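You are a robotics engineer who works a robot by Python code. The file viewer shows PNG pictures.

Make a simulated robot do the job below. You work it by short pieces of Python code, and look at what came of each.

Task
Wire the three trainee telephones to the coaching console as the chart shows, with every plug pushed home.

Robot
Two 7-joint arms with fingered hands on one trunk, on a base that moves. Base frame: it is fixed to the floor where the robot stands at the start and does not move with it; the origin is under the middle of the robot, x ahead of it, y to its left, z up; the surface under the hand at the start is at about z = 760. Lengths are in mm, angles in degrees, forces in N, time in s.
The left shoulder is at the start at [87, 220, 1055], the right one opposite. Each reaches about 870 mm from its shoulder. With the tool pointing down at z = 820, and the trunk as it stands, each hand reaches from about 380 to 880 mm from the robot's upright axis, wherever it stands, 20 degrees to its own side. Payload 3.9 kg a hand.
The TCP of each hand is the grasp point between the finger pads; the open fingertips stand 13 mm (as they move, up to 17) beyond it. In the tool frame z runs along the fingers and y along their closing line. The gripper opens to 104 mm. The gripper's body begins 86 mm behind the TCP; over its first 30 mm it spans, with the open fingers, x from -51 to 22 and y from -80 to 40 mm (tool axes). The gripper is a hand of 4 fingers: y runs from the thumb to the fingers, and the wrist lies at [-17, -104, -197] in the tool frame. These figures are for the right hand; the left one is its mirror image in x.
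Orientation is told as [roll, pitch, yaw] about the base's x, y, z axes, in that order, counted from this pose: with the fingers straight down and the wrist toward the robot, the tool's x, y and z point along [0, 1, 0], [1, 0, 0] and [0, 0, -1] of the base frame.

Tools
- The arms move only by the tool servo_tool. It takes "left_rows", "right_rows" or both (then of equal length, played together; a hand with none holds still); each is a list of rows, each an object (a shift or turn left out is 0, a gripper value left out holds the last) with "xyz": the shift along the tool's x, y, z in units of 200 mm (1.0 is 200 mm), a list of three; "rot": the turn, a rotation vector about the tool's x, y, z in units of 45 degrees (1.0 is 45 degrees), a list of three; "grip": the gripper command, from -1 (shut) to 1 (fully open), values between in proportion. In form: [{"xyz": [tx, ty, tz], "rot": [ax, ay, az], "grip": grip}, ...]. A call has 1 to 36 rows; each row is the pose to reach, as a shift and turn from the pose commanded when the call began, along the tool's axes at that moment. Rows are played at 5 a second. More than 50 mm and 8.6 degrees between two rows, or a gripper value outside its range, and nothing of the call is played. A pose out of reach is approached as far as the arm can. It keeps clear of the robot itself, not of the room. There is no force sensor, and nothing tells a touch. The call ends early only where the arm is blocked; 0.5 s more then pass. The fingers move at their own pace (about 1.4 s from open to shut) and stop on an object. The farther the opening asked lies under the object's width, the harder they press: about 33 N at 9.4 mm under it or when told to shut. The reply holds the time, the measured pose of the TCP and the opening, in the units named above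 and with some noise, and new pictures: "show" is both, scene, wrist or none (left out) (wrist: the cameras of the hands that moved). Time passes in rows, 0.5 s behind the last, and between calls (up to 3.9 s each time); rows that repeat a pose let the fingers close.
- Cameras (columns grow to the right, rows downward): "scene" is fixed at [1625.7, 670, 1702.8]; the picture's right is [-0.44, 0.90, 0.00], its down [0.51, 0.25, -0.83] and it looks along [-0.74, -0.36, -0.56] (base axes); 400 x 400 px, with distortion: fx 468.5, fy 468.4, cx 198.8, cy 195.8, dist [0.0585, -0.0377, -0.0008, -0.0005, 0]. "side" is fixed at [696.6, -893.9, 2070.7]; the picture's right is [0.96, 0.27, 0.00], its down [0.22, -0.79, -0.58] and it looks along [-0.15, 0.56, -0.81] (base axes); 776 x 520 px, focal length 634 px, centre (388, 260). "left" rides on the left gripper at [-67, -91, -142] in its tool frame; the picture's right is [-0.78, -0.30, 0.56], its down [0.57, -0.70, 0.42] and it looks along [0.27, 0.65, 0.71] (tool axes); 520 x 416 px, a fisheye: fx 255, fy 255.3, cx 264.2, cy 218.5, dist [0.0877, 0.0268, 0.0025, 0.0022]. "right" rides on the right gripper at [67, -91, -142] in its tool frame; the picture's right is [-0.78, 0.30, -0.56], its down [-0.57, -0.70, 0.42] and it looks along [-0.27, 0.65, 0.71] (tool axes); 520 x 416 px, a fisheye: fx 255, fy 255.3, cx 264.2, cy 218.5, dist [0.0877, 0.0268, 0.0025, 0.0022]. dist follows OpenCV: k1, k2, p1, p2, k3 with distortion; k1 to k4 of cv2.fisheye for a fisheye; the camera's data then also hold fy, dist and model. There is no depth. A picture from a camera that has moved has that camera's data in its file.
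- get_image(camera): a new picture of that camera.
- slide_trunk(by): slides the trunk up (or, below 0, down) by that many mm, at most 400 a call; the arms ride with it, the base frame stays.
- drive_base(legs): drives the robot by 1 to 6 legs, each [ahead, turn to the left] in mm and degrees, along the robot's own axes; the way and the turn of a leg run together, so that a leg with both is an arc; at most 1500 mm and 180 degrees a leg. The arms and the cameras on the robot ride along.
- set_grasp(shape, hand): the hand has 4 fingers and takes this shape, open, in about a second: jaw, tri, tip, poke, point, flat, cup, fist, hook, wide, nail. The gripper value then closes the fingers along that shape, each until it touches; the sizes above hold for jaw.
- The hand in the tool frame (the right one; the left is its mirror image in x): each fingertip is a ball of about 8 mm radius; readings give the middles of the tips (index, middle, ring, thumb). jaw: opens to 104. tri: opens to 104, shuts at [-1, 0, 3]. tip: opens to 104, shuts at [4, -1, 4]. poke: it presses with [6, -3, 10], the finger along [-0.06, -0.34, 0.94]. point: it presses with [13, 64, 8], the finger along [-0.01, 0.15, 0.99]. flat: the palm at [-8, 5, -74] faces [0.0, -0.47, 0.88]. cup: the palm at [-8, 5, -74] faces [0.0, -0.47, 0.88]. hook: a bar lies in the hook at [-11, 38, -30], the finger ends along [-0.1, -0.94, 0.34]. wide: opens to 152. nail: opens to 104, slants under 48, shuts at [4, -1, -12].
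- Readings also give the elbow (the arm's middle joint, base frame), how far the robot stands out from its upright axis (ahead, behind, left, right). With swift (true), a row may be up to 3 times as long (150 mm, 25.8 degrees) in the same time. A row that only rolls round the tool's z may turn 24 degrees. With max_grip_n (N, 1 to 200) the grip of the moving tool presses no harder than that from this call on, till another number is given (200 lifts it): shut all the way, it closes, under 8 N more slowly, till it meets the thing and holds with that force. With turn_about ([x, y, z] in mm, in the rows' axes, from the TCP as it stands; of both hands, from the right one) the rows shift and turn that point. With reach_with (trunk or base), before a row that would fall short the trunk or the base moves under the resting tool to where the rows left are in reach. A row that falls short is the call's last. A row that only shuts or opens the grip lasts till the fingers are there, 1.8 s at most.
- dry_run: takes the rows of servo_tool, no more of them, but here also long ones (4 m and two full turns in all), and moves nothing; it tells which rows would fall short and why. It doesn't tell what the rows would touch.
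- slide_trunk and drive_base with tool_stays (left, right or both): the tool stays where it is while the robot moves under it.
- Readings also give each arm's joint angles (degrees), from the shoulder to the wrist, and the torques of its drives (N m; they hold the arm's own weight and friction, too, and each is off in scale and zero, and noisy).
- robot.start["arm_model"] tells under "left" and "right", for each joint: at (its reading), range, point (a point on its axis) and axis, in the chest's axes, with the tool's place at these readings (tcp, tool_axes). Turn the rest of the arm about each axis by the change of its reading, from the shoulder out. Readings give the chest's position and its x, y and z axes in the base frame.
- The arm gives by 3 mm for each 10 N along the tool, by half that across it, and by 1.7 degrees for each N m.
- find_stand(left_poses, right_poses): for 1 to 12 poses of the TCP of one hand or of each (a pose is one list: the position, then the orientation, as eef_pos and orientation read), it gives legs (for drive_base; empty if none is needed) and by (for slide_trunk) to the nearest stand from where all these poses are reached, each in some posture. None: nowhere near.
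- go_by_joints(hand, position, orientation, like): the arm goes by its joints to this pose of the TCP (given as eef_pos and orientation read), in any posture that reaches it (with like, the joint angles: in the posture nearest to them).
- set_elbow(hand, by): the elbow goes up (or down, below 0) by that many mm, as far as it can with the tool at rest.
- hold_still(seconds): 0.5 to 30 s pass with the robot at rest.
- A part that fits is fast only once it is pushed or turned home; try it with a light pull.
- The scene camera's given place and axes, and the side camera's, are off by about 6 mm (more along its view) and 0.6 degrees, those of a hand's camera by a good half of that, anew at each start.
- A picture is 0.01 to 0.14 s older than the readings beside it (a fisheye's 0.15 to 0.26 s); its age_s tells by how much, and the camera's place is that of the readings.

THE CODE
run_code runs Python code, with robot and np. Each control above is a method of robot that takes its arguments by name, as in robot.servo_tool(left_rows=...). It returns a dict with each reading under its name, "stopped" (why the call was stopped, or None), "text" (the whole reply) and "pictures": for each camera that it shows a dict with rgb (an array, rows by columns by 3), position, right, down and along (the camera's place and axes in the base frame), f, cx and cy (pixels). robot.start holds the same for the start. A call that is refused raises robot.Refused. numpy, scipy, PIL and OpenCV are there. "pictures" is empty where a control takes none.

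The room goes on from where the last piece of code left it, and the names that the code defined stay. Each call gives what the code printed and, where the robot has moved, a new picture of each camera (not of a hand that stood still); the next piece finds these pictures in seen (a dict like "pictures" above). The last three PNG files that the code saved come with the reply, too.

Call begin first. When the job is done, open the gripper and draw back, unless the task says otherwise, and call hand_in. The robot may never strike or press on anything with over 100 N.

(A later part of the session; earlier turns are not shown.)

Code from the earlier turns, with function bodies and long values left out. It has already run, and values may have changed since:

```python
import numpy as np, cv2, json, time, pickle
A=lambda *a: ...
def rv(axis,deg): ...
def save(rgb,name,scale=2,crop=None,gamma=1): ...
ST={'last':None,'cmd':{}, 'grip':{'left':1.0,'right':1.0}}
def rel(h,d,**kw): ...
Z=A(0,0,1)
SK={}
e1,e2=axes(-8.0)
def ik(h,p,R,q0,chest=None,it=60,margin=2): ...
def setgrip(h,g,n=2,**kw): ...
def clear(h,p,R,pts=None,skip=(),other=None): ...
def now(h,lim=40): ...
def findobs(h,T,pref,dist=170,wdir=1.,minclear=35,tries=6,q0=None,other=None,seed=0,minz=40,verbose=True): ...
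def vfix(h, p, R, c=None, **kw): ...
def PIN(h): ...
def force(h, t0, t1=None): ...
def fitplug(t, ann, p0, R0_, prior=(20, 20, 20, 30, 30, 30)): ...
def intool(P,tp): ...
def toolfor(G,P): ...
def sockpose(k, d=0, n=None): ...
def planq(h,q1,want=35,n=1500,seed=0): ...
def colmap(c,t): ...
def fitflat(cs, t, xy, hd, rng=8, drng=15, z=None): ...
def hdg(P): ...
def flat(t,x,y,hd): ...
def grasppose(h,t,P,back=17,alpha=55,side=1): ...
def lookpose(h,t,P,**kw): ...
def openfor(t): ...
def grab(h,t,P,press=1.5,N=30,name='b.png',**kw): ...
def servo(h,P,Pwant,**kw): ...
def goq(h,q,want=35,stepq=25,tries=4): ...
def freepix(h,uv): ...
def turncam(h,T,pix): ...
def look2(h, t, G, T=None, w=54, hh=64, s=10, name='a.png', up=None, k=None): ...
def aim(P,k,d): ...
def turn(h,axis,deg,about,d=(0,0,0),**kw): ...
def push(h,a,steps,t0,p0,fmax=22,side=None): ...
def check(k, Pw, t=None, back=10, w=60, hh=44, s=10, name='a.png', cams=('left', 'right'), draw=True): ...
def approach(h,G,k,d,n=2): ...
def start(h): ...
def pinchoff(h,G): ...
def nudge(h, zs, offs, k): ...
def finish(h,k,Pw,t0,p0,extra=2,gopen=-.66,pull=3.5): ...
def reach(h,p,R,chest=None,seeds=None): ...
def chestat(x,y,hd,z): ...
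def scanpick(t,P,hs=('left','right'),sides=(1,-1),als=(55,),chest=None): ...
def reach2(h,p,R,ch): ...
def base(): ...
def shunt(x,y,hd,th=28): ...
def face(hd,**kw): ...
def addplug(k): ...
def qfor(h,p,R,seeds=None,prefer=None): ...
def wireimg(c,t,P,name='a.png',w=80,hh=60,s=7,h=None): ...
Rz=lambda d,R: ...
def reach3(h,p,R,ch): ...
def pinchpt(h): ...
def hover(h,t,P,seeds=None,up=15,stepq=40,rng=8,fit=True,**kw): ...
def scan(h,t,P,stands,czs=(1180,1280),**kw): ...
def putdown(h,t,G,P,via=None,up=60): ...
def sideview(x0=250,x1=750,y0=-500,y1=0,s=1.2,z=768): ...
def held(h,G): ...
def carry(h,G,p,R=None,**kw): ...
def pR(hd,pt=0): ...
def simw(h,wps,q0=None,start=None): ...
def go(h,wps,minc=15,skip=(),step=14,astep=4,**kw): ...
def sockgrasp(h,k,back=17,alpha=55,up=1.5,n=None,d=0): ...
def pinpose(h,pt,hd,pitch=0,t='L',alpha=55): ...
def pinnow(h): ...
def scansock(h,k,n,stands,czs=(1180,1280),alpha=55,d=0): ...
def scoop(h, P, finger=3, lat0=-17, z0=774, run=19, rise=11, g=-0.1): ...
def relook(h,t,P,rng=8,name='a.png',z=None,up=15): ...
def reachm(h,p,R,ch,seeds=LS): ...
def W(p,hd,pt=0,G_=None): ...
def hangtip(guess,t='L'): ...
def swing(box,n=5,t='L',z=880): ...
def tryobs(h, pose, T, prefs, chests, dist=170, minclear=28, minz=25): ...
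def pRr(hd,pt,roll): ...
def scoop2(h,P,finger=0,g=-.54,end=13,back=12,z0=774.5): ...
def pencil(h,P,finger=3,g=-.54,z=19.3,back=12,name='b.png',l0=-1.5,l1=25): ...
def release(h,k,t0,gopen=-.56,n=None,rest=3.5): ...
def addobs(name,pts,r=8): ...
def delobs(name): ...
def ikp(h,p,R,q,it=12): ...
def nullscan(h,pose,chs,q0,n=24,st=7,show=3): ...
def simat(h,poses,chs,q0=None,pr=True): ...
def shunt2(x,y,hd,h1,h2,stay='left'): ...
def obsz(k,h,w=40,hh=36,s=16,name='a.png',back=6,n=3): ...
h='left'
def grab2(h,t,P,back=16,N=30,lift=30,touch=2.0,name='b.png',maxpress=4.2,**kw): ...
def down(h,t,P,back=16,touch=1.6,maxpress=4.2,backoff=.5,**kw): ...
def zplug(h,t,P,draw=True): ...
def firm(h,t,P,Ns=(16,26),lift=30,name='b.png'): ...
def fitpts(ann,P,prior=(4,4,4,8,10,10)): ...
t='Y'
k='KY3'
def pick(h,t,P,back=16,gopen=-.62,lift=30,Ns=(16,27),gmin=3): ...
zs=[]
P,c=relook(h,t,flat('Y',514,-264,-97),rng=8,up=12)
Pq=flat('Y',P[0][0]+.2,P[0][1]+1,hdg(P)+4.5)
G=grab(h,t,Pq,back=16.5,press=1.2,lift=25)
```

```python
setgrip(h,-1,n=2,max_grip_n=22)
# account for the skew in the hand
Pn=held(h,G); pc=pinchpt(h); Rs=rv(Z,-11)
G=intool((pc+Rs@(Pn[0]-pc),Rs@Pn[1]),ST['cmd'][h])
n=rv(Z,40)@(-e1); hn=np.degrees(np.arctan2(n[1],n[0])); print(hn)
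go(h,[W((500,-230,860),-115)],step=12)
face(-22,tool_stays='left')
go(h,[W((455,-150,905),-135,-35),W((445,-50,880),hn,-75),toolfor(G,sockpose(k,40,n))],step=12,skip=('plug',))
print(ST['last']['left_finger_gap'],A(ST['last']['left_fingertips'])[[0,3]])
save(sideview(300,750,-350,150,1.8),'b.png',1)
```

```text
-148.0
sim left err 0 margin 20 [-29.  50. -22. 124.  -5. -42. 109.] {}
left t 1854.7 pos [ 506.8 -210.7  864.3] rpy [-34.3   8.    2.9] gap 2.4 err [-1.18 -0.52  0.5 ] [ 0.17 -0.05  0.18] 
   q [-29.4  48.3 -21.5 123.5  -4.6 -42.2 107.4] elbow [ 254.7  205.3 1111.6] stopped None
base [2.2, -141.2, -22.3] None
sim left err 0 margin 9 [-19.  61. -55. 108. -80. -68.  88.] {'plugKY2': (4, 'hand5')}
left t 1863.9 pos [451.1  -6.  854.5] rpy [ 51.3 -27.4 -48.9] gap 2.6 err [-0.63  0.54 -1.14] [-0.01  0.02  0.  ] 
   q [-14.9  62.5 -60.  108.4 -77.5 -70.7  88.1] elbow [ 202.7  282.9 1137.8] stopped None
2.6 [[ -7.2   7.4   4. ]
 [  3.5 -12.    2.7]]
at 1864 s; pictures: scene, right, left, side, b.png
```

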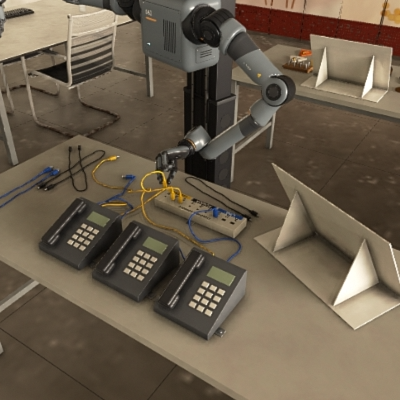

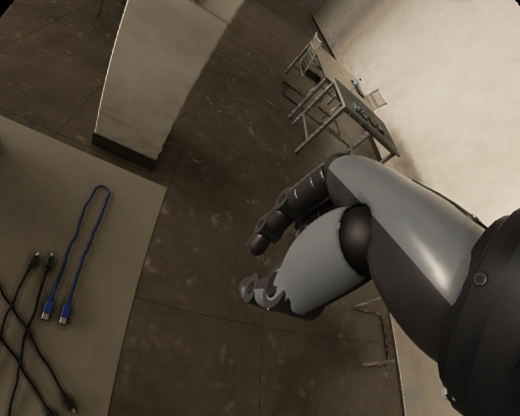

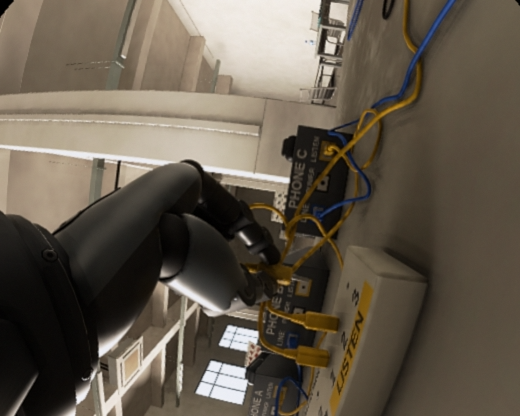

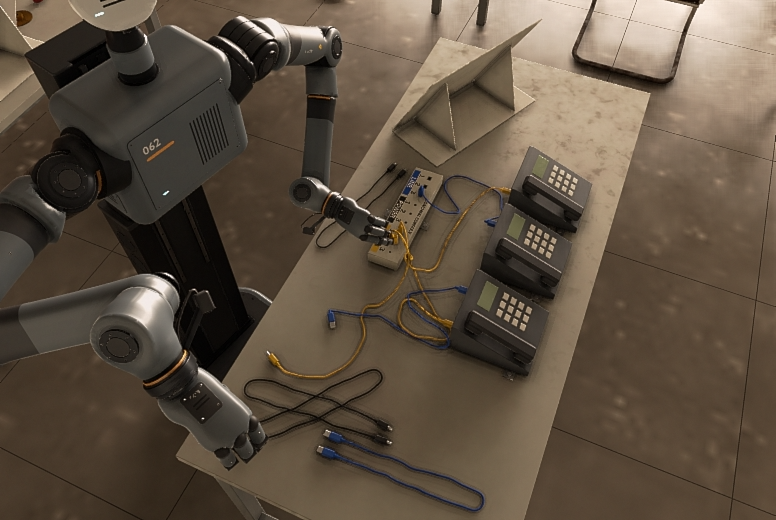

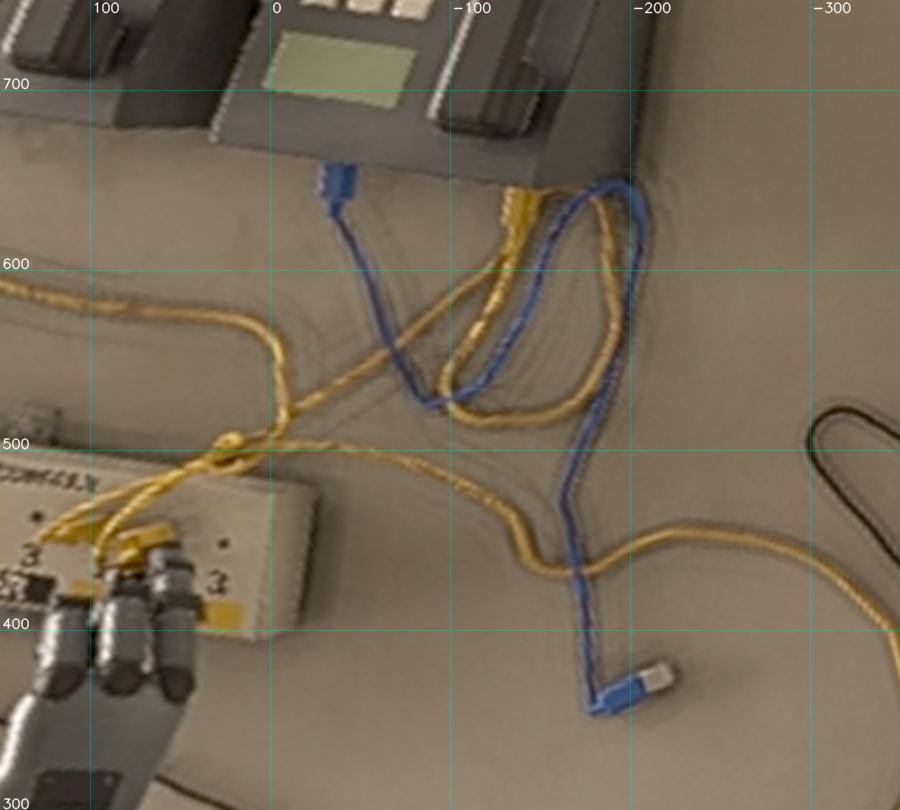

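```python
addobs('cordlow',[(470,50,850),(500,-30,860),(455,-10,910),(560,-10,800),(620,-150,815),(430,-160,790),(640,-250,800),(470,50,770),(620,-150,770),(430,-160,770),(640,-250,770)],2)
T=SK[k]+Z*18
po=toolfor(G,sockpose(k,20,n)); oth=(*po,ik(h,*po,ST['last']['left_joint angles'])[3])
qs=[findobs('right',T,pref,dist=170,minclear=25,minz=30,wdir=1.8,other=oth) for pref in [(-.1,-.93,.35),(-.4,-.85,.3)]]
```

```text
obs right cost 0.8 q [ 24.  14. -56.  80. 101. -80.  89.] cam [ 436. -221.  898.] d 233 dir [-0.08 -0.93  0.37] pix [93. 96.] {'table': (35, 'hand4'), 'other': (35, 'hand0/hand18')}
obs right cost 1.3 q [ 19.  15. -64.  86.   9.   4. -11.] cam [ 362. -209.  901.] d 241 dir [-0.39 -0.85  0.37] pix [ 76. 143.] {'cordlow': (30, 'hand0')}
at 1864 s; pictures: none, as the robot has not moved
```

```python
goq('right',qs[0],want=28)
zo,zw,P,tp=look2(h,t,G,T=SK[k]+Z*36,w=56,hh=84,s=9)
```

```text
goq vias 0 clear 19
right t 1868.2 pos [ 308.4 -100.1  865.4] rpy [-165.9   70.1  127.7] gap 15.2 err [ 0.66 -0.43  0.31] [ 0.29 -0.04  0.2 ] 
   q [ 23.7  14.  -56.4  79.9 101.  -79.9  89.2] elbow [  98.6 -461.8 1036.7] stopped None
right clear {}
loc left ['BY', 'CP'] shift [ 0.01  0.74 -0.23] [-0.1   0.01  0.  ] rms 0.01
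loc right ['KY3'] shift [ 1.02 -0.    0.27] [ 0.04 -0.06 -0.01] rms 0.01
pred right {'tip': [267.0, 450.0], 'base': [268.0, 346.0], 'rear': [268.0, 118.0], 'boot': [268.0, 23.0]}
pred left {'tip': [256.0, 452.0], 'base': [256.0, 343.0], 'rear': [257.0, 113.0], 'boot': [257.0, 22.0]}
at 1869 s; pictures: scene, right, side, a.png
```

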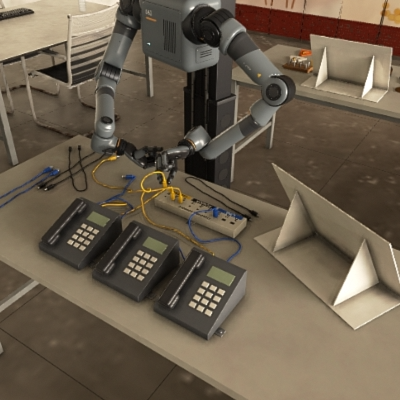

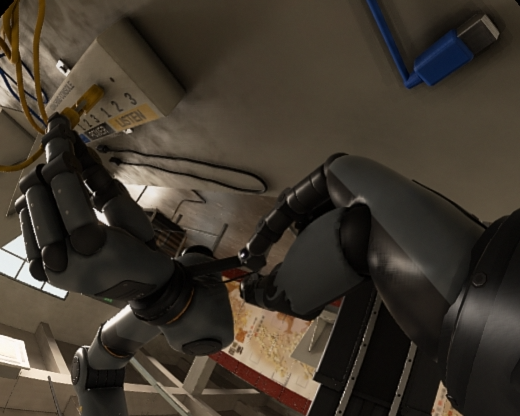

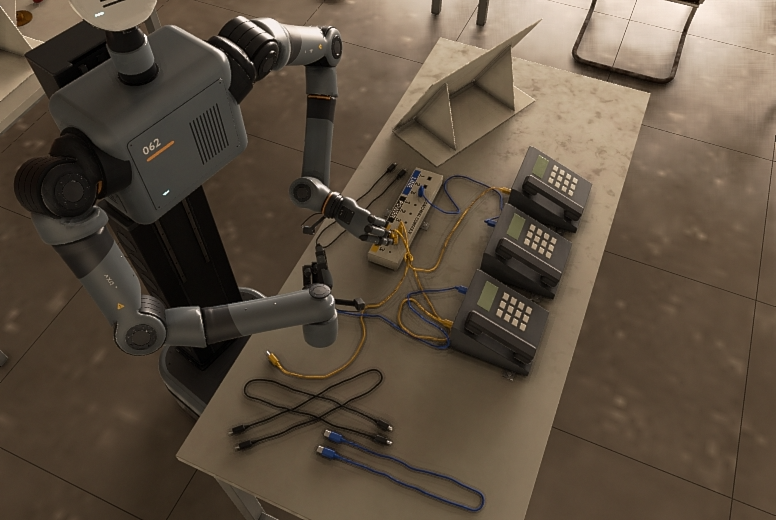

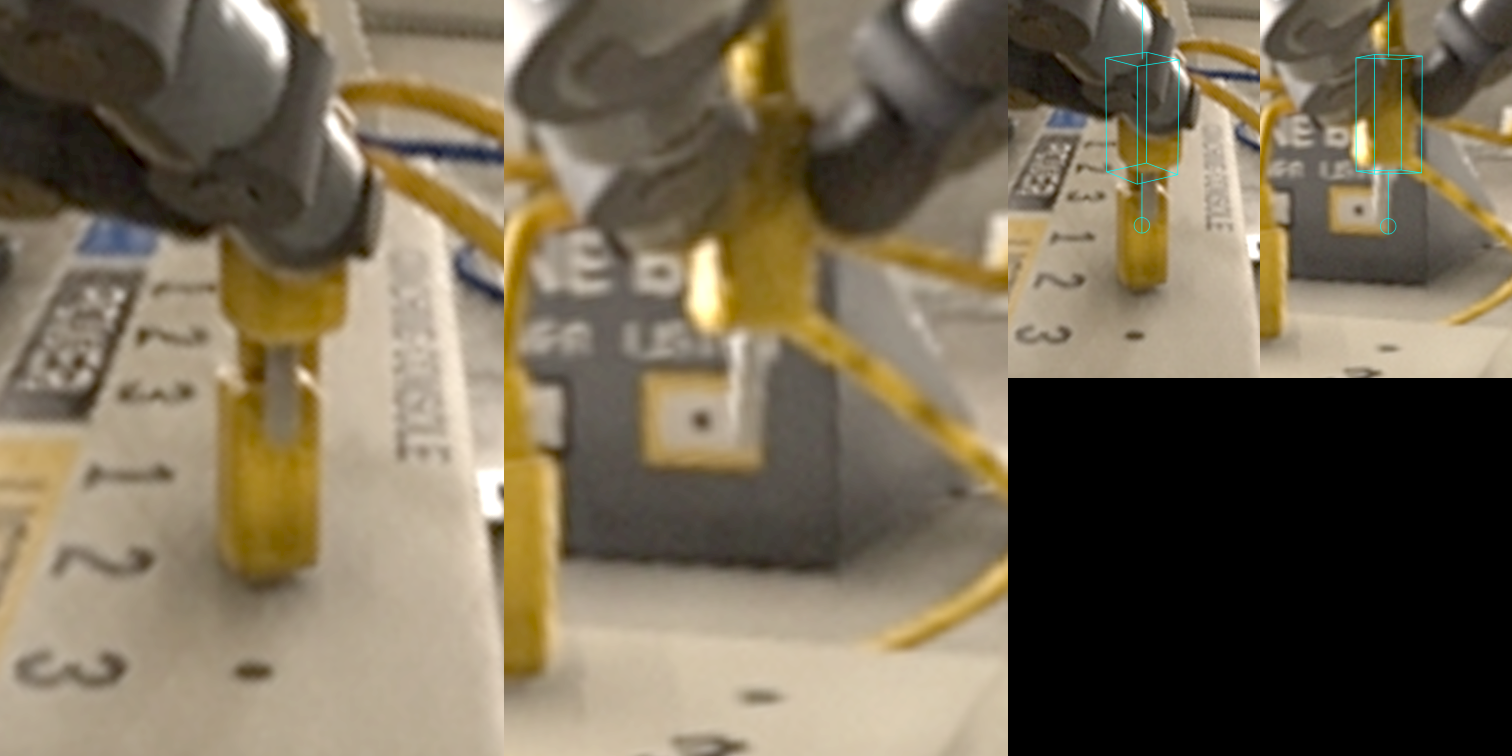

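```python
print(zw.px(SK[k]),zo.px(SK[k]))
P1=fitplug(t,[(zo,'tip',283,450),(zo,'base',283,335),(zw,'tip',237,448),(zw,'base',245,333),(zw,'boot',255,20)],*P,prior=(3,4,4,.5,4,10))
G=intool(P1,tp)
servo(h,P1,aim(P1,k,24))
Pw=approach(h,G,k,17); zs=check(k,Pw,back=14,w=60,hh=40,s=11); now(h)
```

```text
[251.5  695.46] [251.5  671.23]
fit dx [-0.34 -0.43 -2.52  0.    0.91 -1.61] res mm [-0.1 -1.1  0.   0.3  0.4 -0.2 -0.1  0.7 -0.   0.1]
servo d [ -3.66  -1.46 -16.03] [-1.96 -0.05 -0.01]
servo d [ 1.04 -0.34 -7.7 ] [ 0.29 -0.09 -0.  ]
servo d [-0.06  0.35 -0.3 ] [0.09 0.33 0.  ]
left clear {'console': (17, 'hand5'), 'plugKY2': (6, 'hand5'), 'plugKY1': (38, 'hand5'), 'cordlow': (-17, 'hand1'), 'table': (37, 'hand18'), 'other': (37, 'hand18/hand0')}
at 1873 s; pictures: scene, left, side, a.png
```

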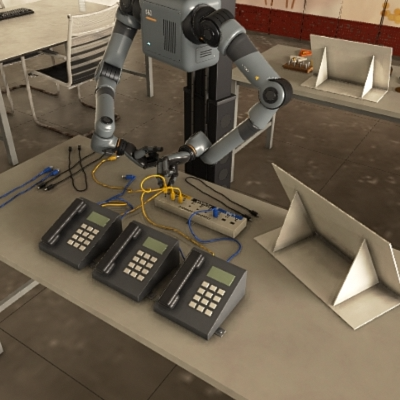

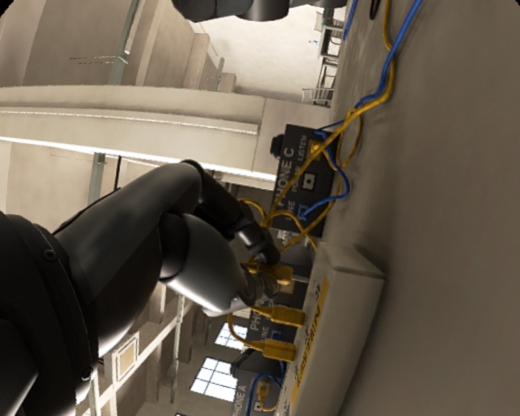

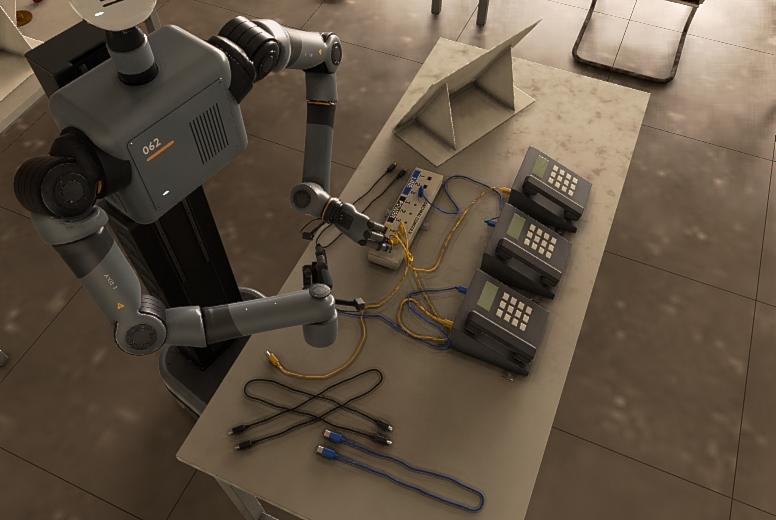

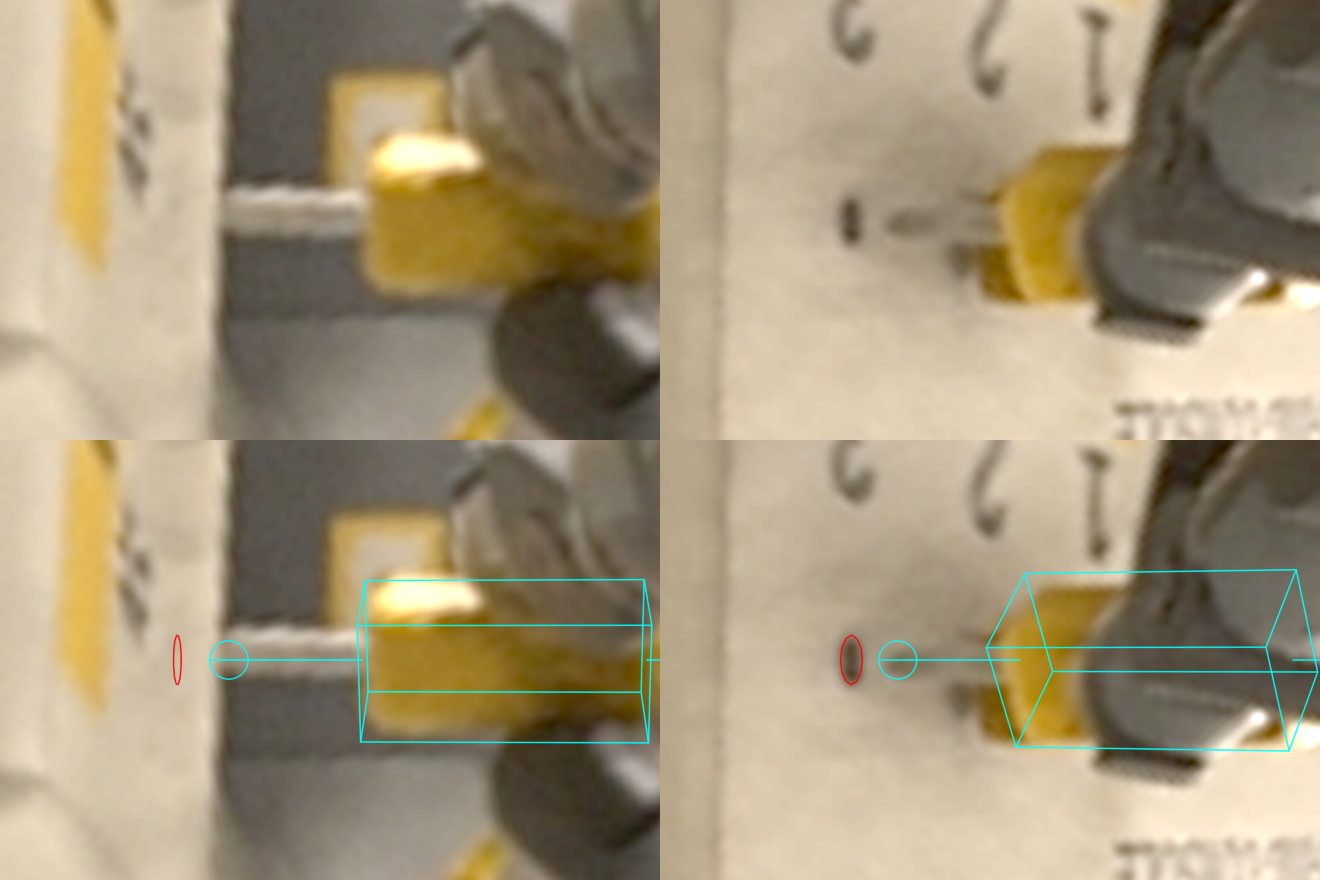

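```python
nudge(h,zs,[-10,1],k)
t0,p0=start(h)
push(h,-Z,[2,1.2,1.2,1.2,1.2,1.2,1.2],t0,p0,fmax=4.5)
zs=check(k,aim(Pw,k,8),back=14,w=60,hh=40,s=11)
```

```text
nudge [-0.17 -0.95  0.  ]
cmd 2.0 meas 1.5 side [0.1 0.3 0. ] F [-0.  0.  0.] gap 2.6
cmd 3.2 meas 2.8 side [-0.2  0.1  0. ] F [ 0. -0.  0.] gap 2.6
cmd 4.4 meas 2.9 side [-0.2 -1.1  0. ] F [ 1. -0.  0.] gap 2.6
cmd 5.6 meas 5.1 side [-0.4 -0.7  0. ] F [-0.  0.  1.] gap 2.6
cmd 6.8 meas 6.2 side [-0.3 -1.   0. ] F [-1. -0.  2.] gap 2.6
cmd 8.0 meas 7.5 side [ 0.2 -1.4  0. ] F [-0. -1.  2.] gap 1.9
cmd 9.2 meas 8.0 side [ 0.2 -1.2  0. ] F [ 1. -2.  3.] gap 1.9
at 1880 s; pictures: scene, left, side, a.png
```

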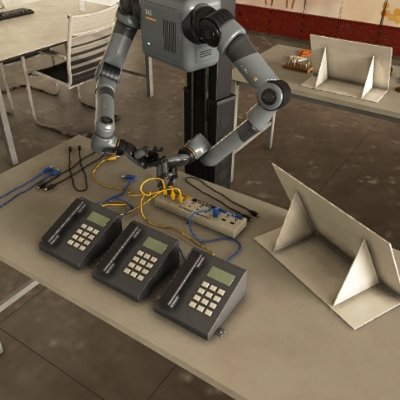

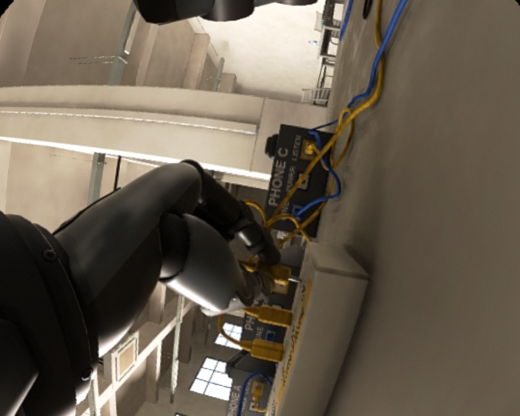

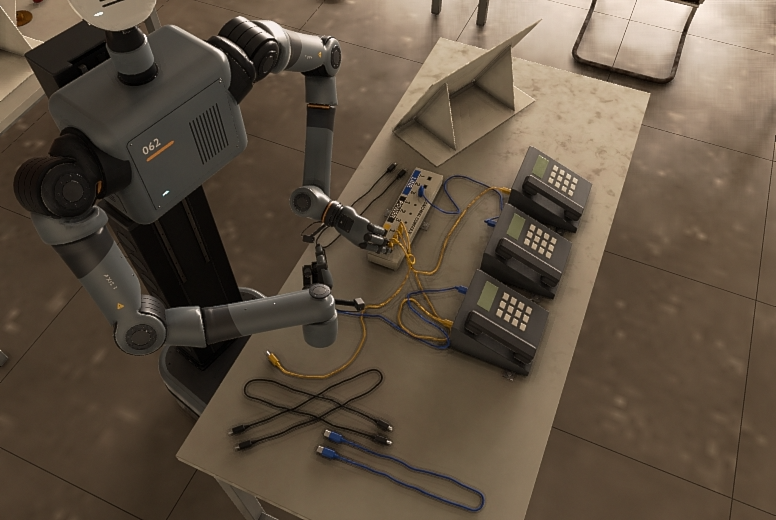

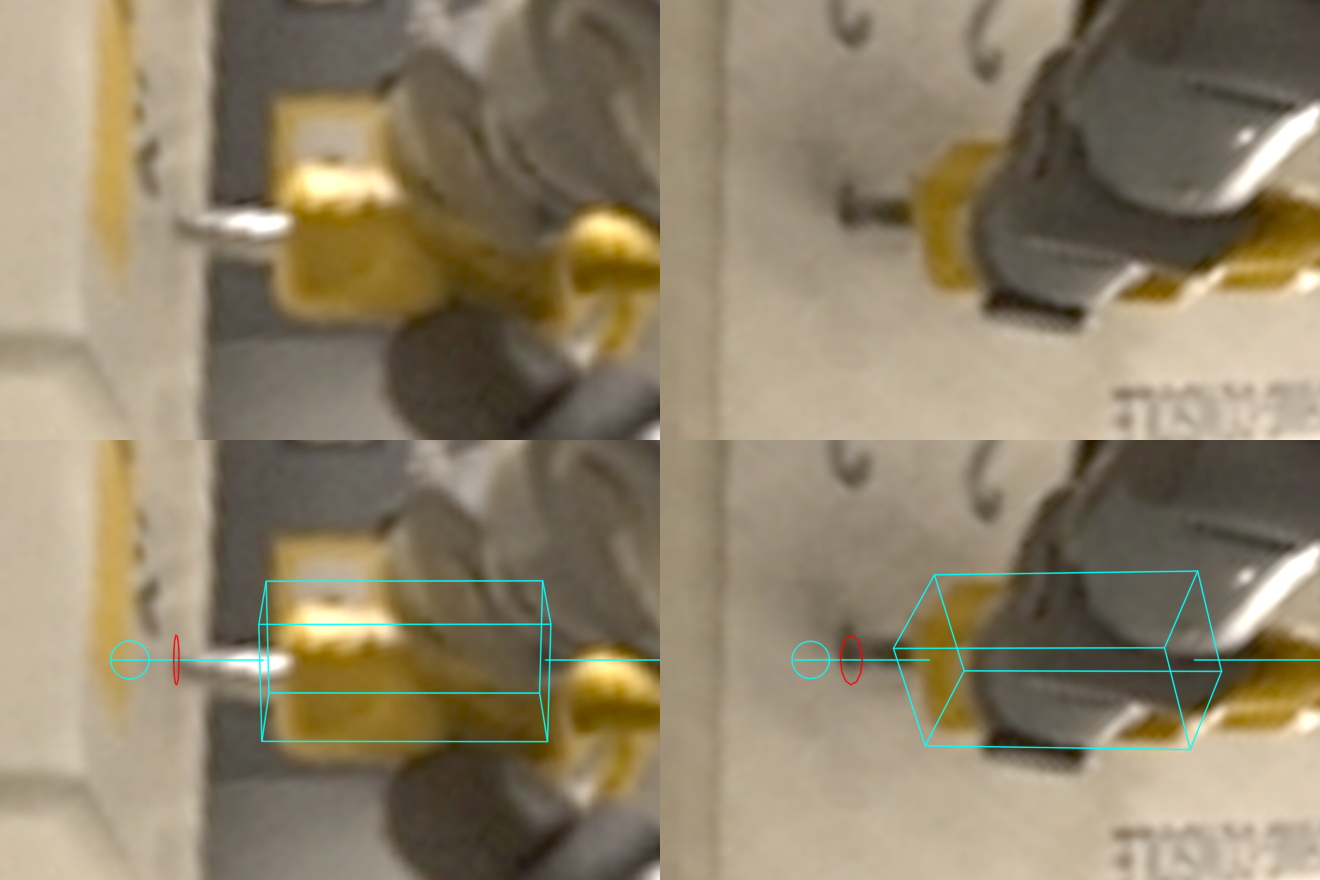

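```python
nudge(h,zs,[15,15],k)
push(h,-Z,[1.5,1.5,1.5,1.5,1.5,1.5],t0,p0,fmax=9)
zs=check(k,aim(Pw,k,5),back=14,w=60,hh=40,s=11); now(h)
```

```text
nudge [-1.26  1.16  0.  ]
cmd 10.7 meas 8.7 side [-1.4  0.5  0. ] F [ 2. -3.  4.] gap 1.2
cmd 12.2 meas 10.0 side [-1.2 -0.3  0. ] F [ 1. -2.  4.] gap 1.2
cmd 13.7 meas 12.1 side [-0.9  0.3  0. ] F [ 1. -3.  5.] gap 1.3
cmd 15.2 meas 12.4 side [-2.5 -0.2  0. ] F [-0. -1.  7.] gap 0.7
cmd 16.7 meas 12.9 side [-2.7 -0.3  0. ] F [ 1. -0.  9.] gap 0.7
force limit
left clear {'console': (3, 'hand5'), 'plugKY2': (7, 'hand5'), 'plugKY1': (39, 'hand5'), 'cordlow': (-15, 'hand0'), 'table': (22, 'hand18')}
at 1885 s; pictures: scene, left, side, a.png
```

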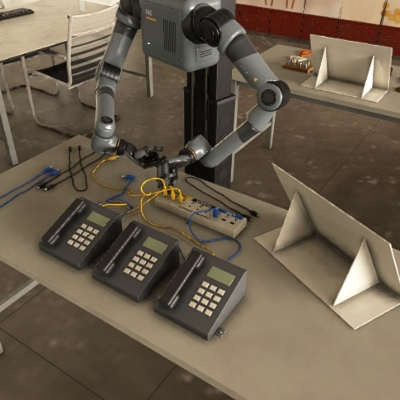

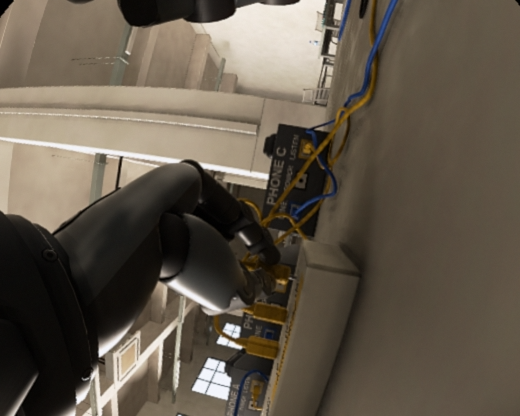

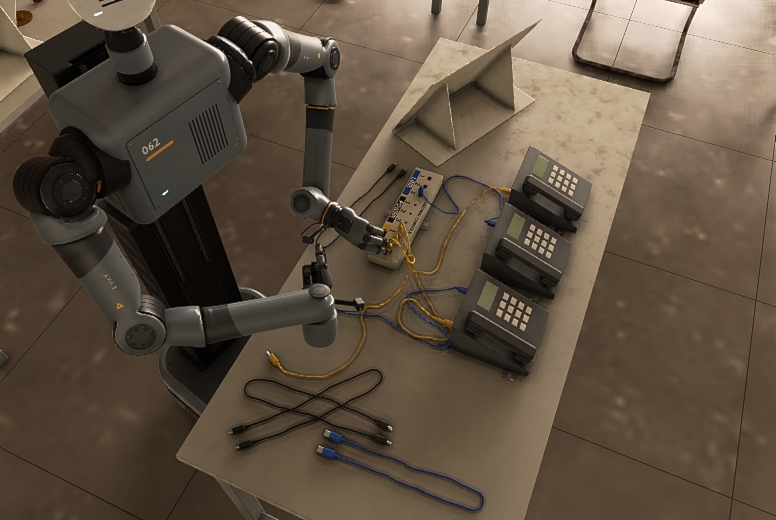

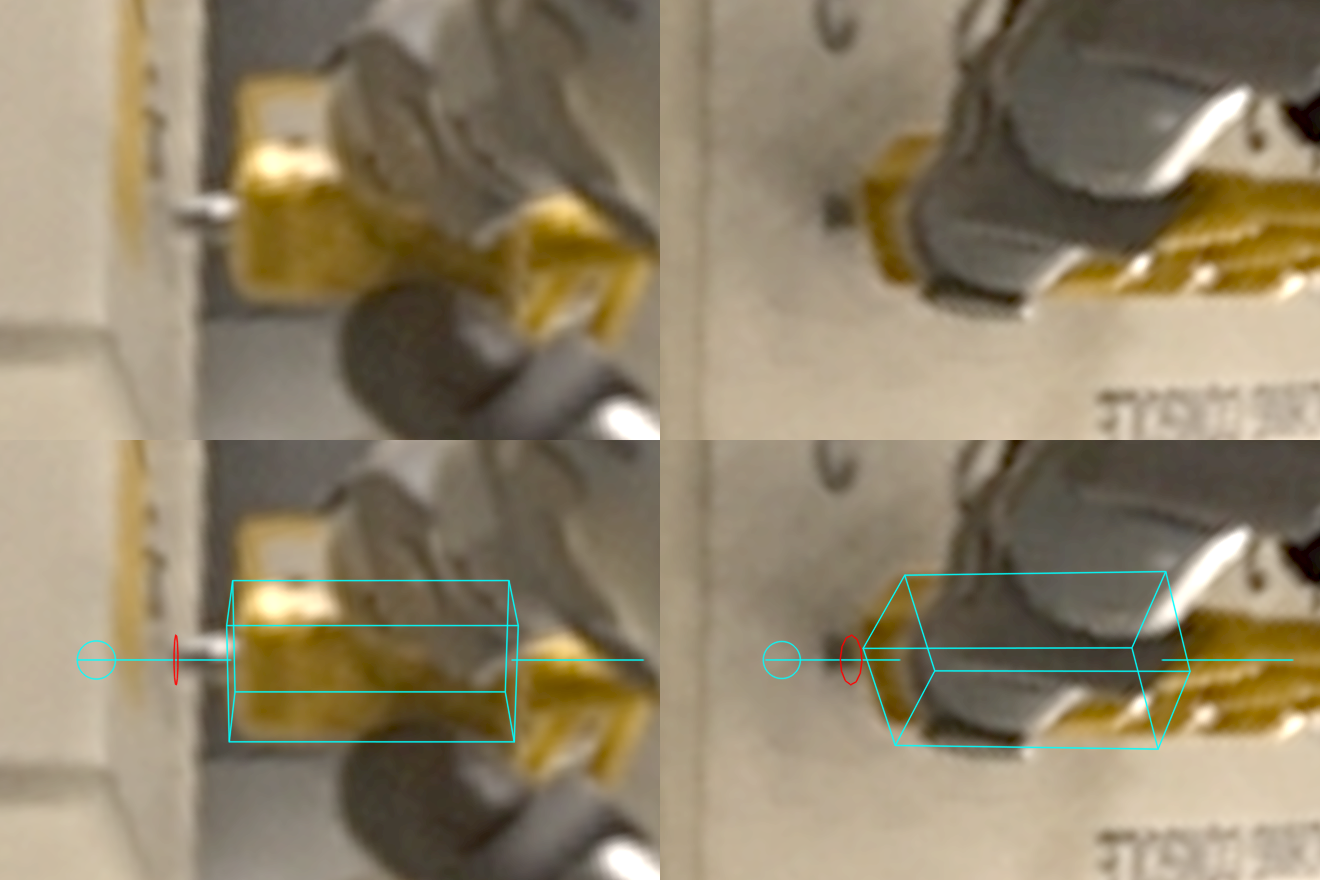

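```python
def regrasp(h,k,t0,n=None,d=5,back=18,up=0,gopen=-.66,alpha=55,N=30,side=0):
    release(h,k,t0,gopen=gopen,rest=2.5)
    pp,RR=sockgrasp(h,k,n=n,alpha=alpha,d=d,back=back,up=up); pp=pp+sockpose(k,d,n)[1][:,1]*side
    print({k_:v for k_,v in clear(h,pp,RR).items() if v[0]<25})
    vfix(h,pp,RR,step=2.5,astep=3); vfix(h,pp,RR,step=2.5)
    zs=check(k,sockpose(k,d,n),back=16,w=60,hh=44,s=11,name='b.png',draw=False)
    return start(h)
t0,p0=regrasp(h,k,t0,n=n,d=5,back=18,up=0.3)
```

```text
F before opening [ 1.64 -0.67  1.94]
open 19.6
{'console': (12, 'hand5'), 'plugKY2': (1, 'hand5'), 'cordlow': (-23, 'hand1')}
vfix d [7.15 1.63 3.63] [11.5   5.61 -0.03]
vfix d [-1.31 -1.75 -0.04] [-0.08  0.1  -0.01]
at 1892 s; pictures: scene, left, side, b.png
```

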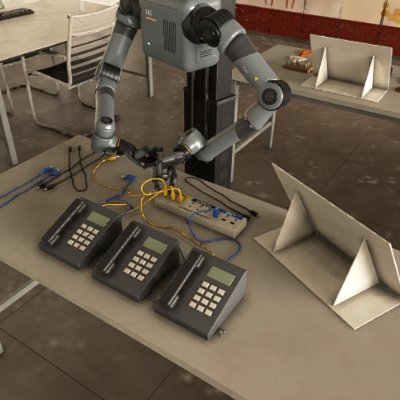

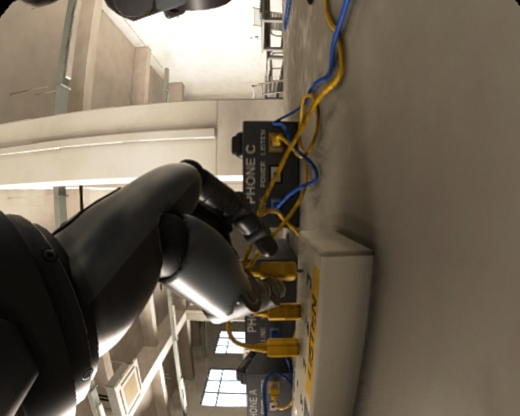

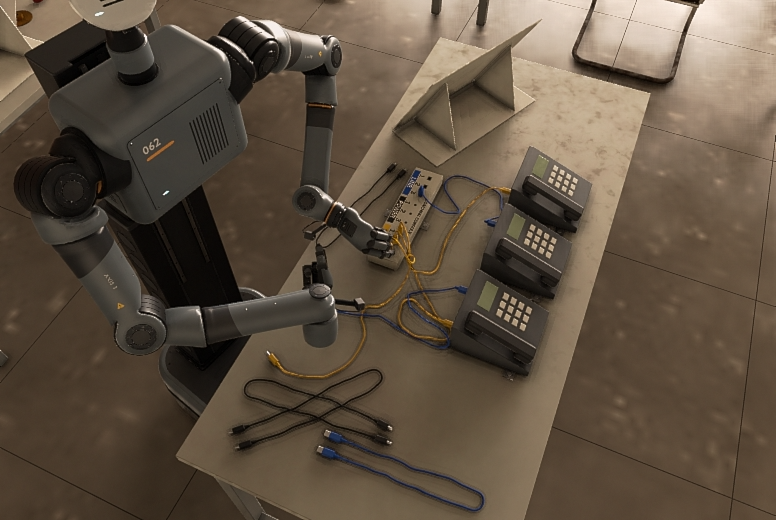

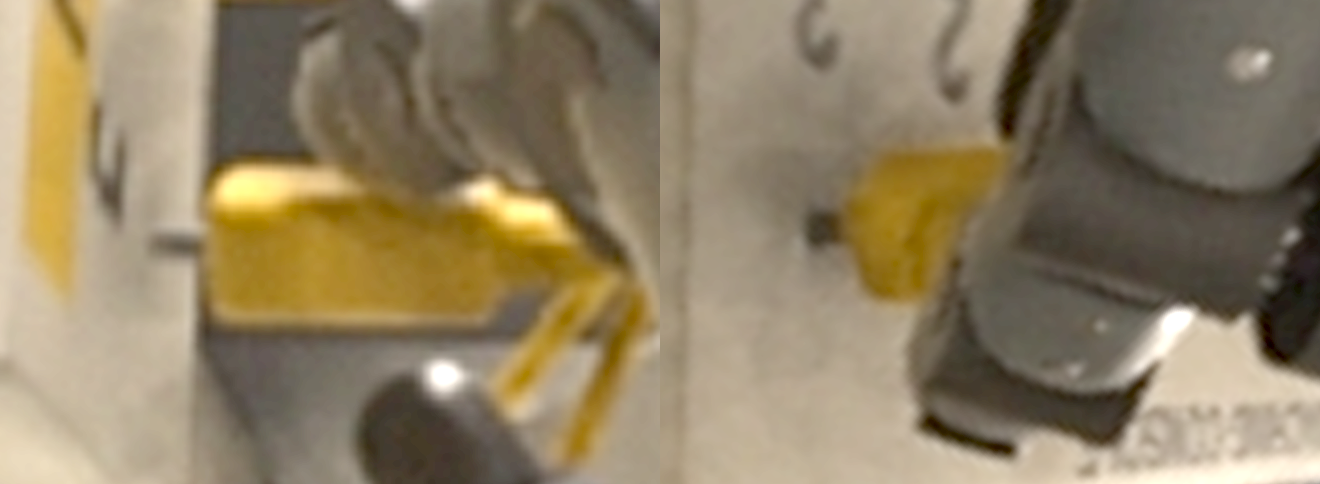

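```python
r=setgrip(h,-1,n=3,max_grip_n=30); print(r['left_finger_gap'],force(h,t0),A(r['left_fingertips'])[[0,3]].tolist())
push(h,-Z,[2,2,2,1.5,1.5,1.5,1.5,1.5,1.5],t0,p0,fmax=15)
robot.hold_still(seconds=.6); print(force(h,t0))
zs=check(k,sockpose(k,0,n),back=14,w=60,hh=40,s=11); now(h)
```

```text
5.9 [-0.6  -1.55 -3.15] [[-7.5, 6.7, 2.9], [2.4, -12.0, 1.4]]
cmd 2.0 meas 0.7 side [ 1.2 -2.   0. ] F [-1. -1.  2.] gap 6.0
cmd 4.0 meas 2.1 side [ 0.5 -0.8  0. ] F [ 1. -1.  4.] gap 6.3
cmd 6.0 meas 2.6 side [ 0.5 -1.   0. ] F [ 0. -1. 10.] gap 5.8
cmd 7.5 meas 2.1 side [-0.1 -3.3  0. ] F [-3. -1. 13.] gap 5.7
cmd 9.0 meas 2.5 side [-0.3 -3.4  0. ] F [-1.  0. 14.] gap 5.7
cmd 10.5 meas 3.8 side [-0.3 -0.8  0. ] F [-3.  1. 17.] gap 5.7
force limit
[-2.52  0.6  16.85]
left clear {'console': (8, 'hand5'), 'plugKY2': (3, 'hand5'), 'plugKY1': (35, 'hand5'), 'cordlow': (-22, 'hand1'), 'table': (33, 'hand18'), 'other': (35, 'hand18/hand0')}
at 1899 s; pictures: scene, left, side, a.png
```

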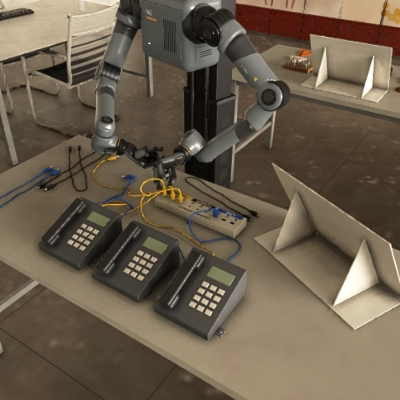

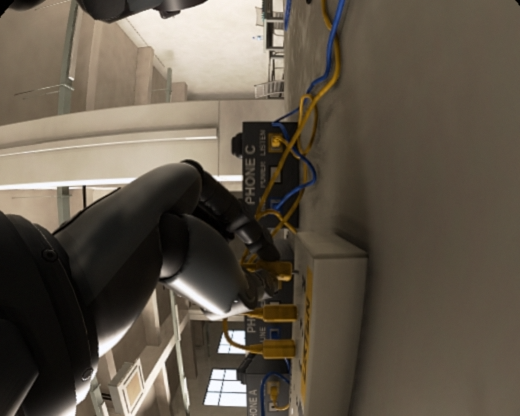

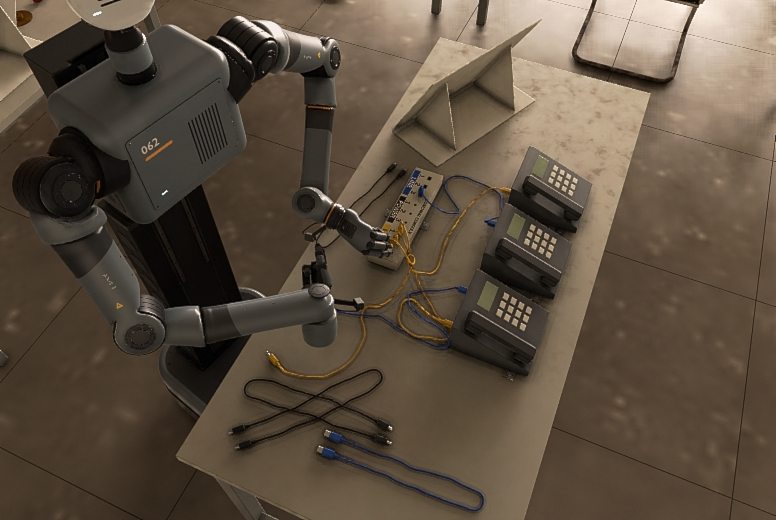

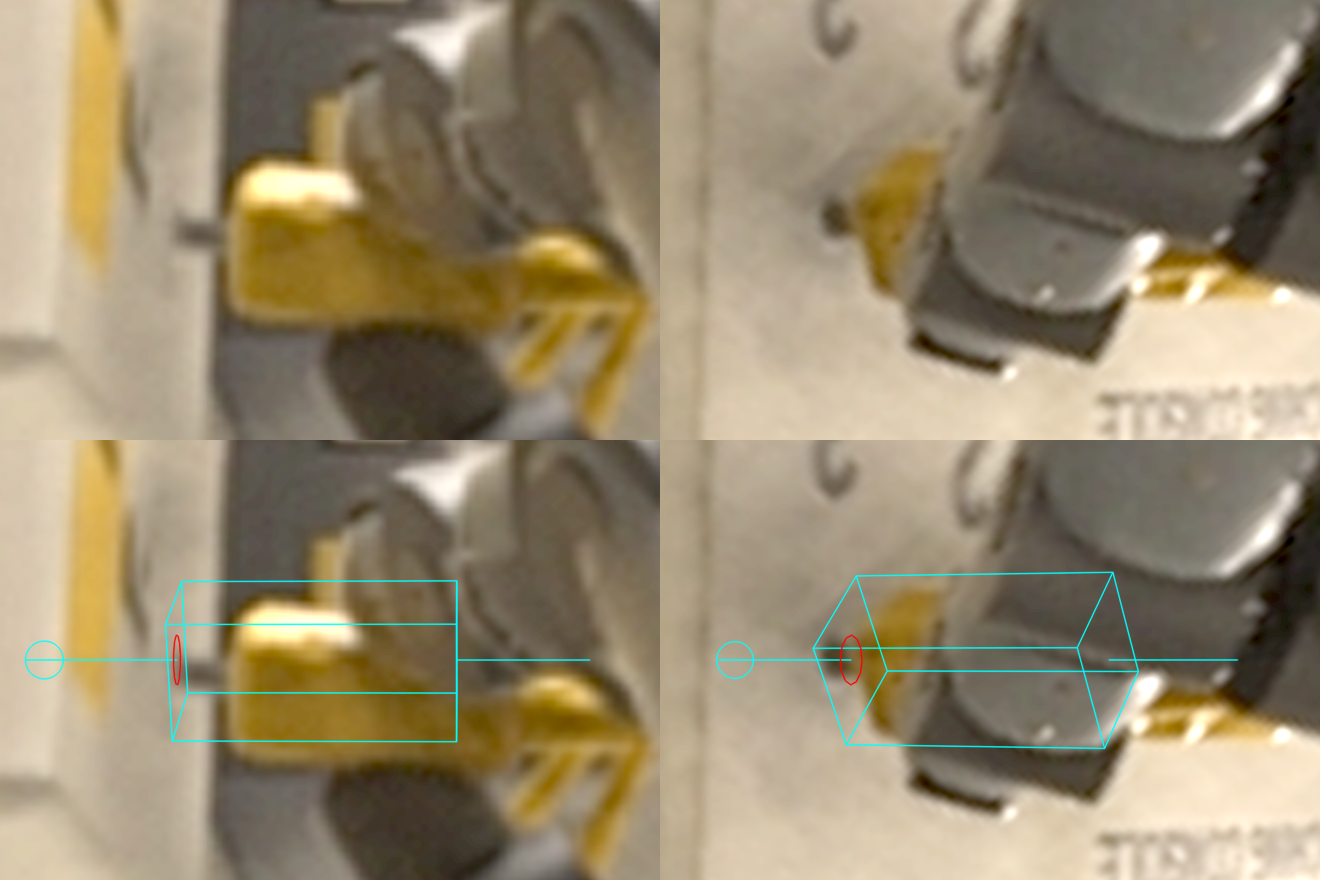

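```python
nudge(h,zs,[13,7],k); print(force(h,t0))
nudge(h,zs,[11,6],k); print(force(h,t0))
push(h,-Z,[1,1],t0,p0,fmax=17)
robot.hold_still(seconds=.6); print(force(h,t0))
zs=check(k,sockpose(k,0,n),back=14,w=60,hh=40,s=11)
```

```text
nudge [-0.54  1.1   0.  ]
[ 0.04 -3.86 10.26]
nudge [-0.46  0.93  0.  ]
[ 0.14 -4.77  9.23]
cmd 11.5 meas 5.5 side [-0.9 -1.5  0. ] F [-0. -3. 14.] gap 5.8
cmd 12.5 meas 5.4 side [-0.9 -1.5  0. ] F [-0. -3. 14.] gap 5.8
[-0.47 -3.02 13.62]
at 1904 s; pictures: scene, side, a.png
```

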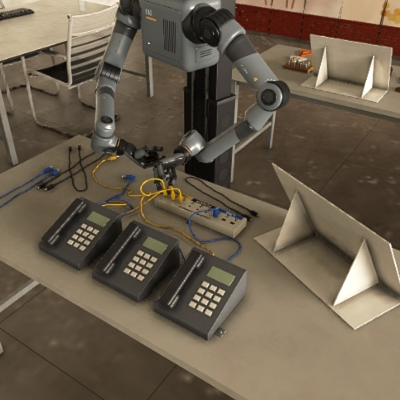

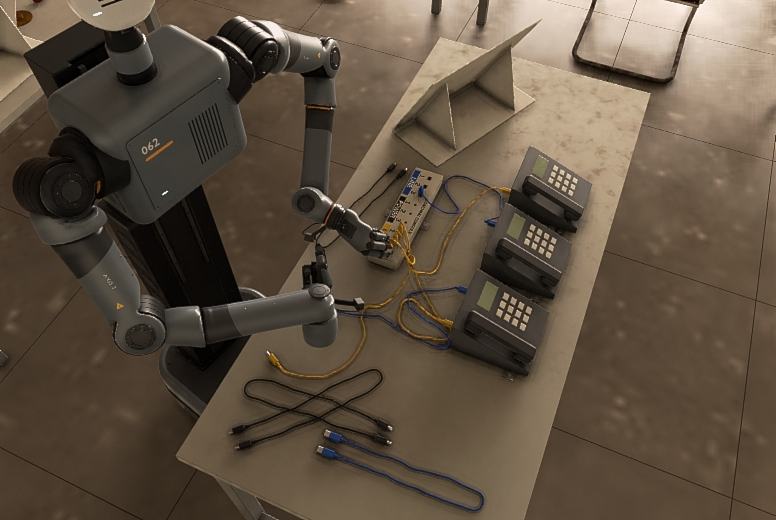

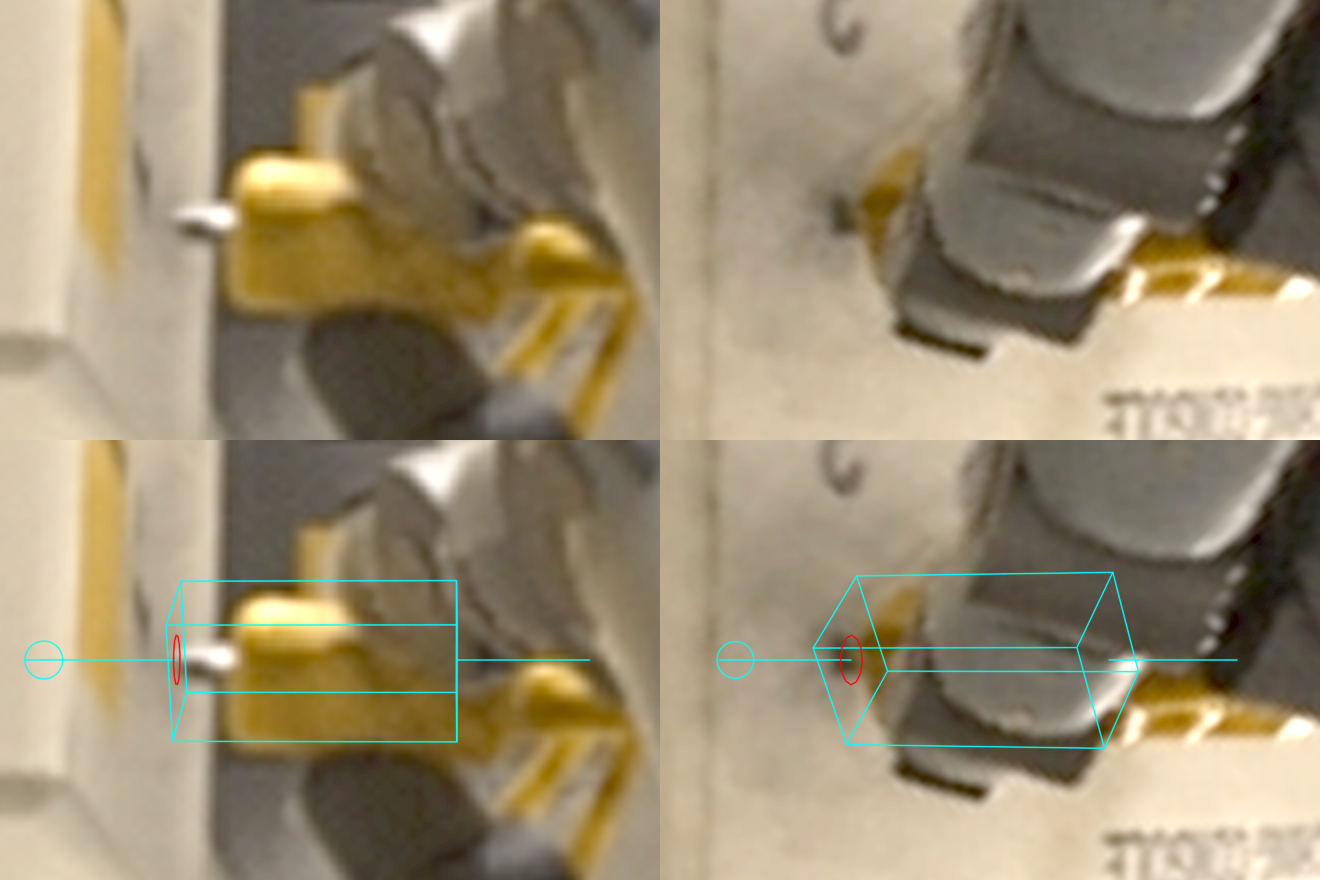

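```python
def regrasp(h,k,t0,n=None,d=5,back=18,up=0,gopen=-.66,alpha=55,side=0,skew=0):
    release(h,k,t0,gopen=gopen,rest=2.5)
    Pk=sockpose(k,d,n)
    pp,RR=sockgrasp(h,k,n=n,alpha=alpha,d=d,back=back,up=up); pin=pp+RR@PIN(h)+Pk[1][:,1]*side
    RR=rv(Pk[1][:,2],skew*(1 if h=='left' else -1))@RR; pp=pin-RR@PIN(h)
    print({k_:v for k_,v in clear(h,pp,RR).items() if v[0]<25})
    vfix(h,pp,RR,step=2.5,astep=3); vfix(h,pp,RR,step=2.5)
    zs=check(k,Pk,back=16,w=60,hh=44,s=11,name='b.png',draw=False)
    return start(h)
t0,p0=regrasp(h,k,t0,n=n,d=5,back=19,up=0.5,skew=11,gopen=-.68)
r=setgrip(h,-1,n=3,max_grip_n=30); print(r['left_finger_gap'],force(h,t0),A(r['left_fingertips'])[[0,3]].tolist())
push(h,-Z,[2,2,2,1.5],t0,p0,fmax=11)
zs=check(k,sockpose(k,0,n),back=14,w=60,hh=40,s=11); now(h)
```

```text
F before opening [ 1.32 -1.57  0.61]
open 16.9
{'console': (10, 'hand5'), 'plugKY2': (2, 'hand5'), 'cordlow': (-21, 'hand1')}
vfix d [ 1.04 -0.46  4.54] [-9.32 -5.71 -0.07]
vfix d [0.2  1.07 1.45] [-0.07 -0.26  0.17]
5.2 [-0.3  -0.23 -4.38] [[-7.4, 9.2, 4.1], [1.4, -10.7, 3.4]]
cmd 2.0 meas 0.5 side [-0.4 -0.2  0. ] F [-0.  1.  3.] gap 5.3
cmd 4.0 meas 1.5 side [ 0.3 -2.1  0. ] F [-1.  1.  5.] gap 4.6
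cmd 6.0 meas 2.3 side [ 1.1 -1.6  0. ] F [-1.  1.  7.] gap 4.2
cmd 7.5 meas 2.6 side [ 1.1 -1.6  0. ] F [ 0.  1. 10.] gap 4.2
left clear {'console': (6, 'hand5'), 'plugKY2': (2, 'hand5'), 'plugKY1': (34, 'hand5'), 'cordlow': (-22, 'hand1'), 'table': (22, 'hand18')}
at 1920 s; pictures: scene, left, side, b.png, a.png
```

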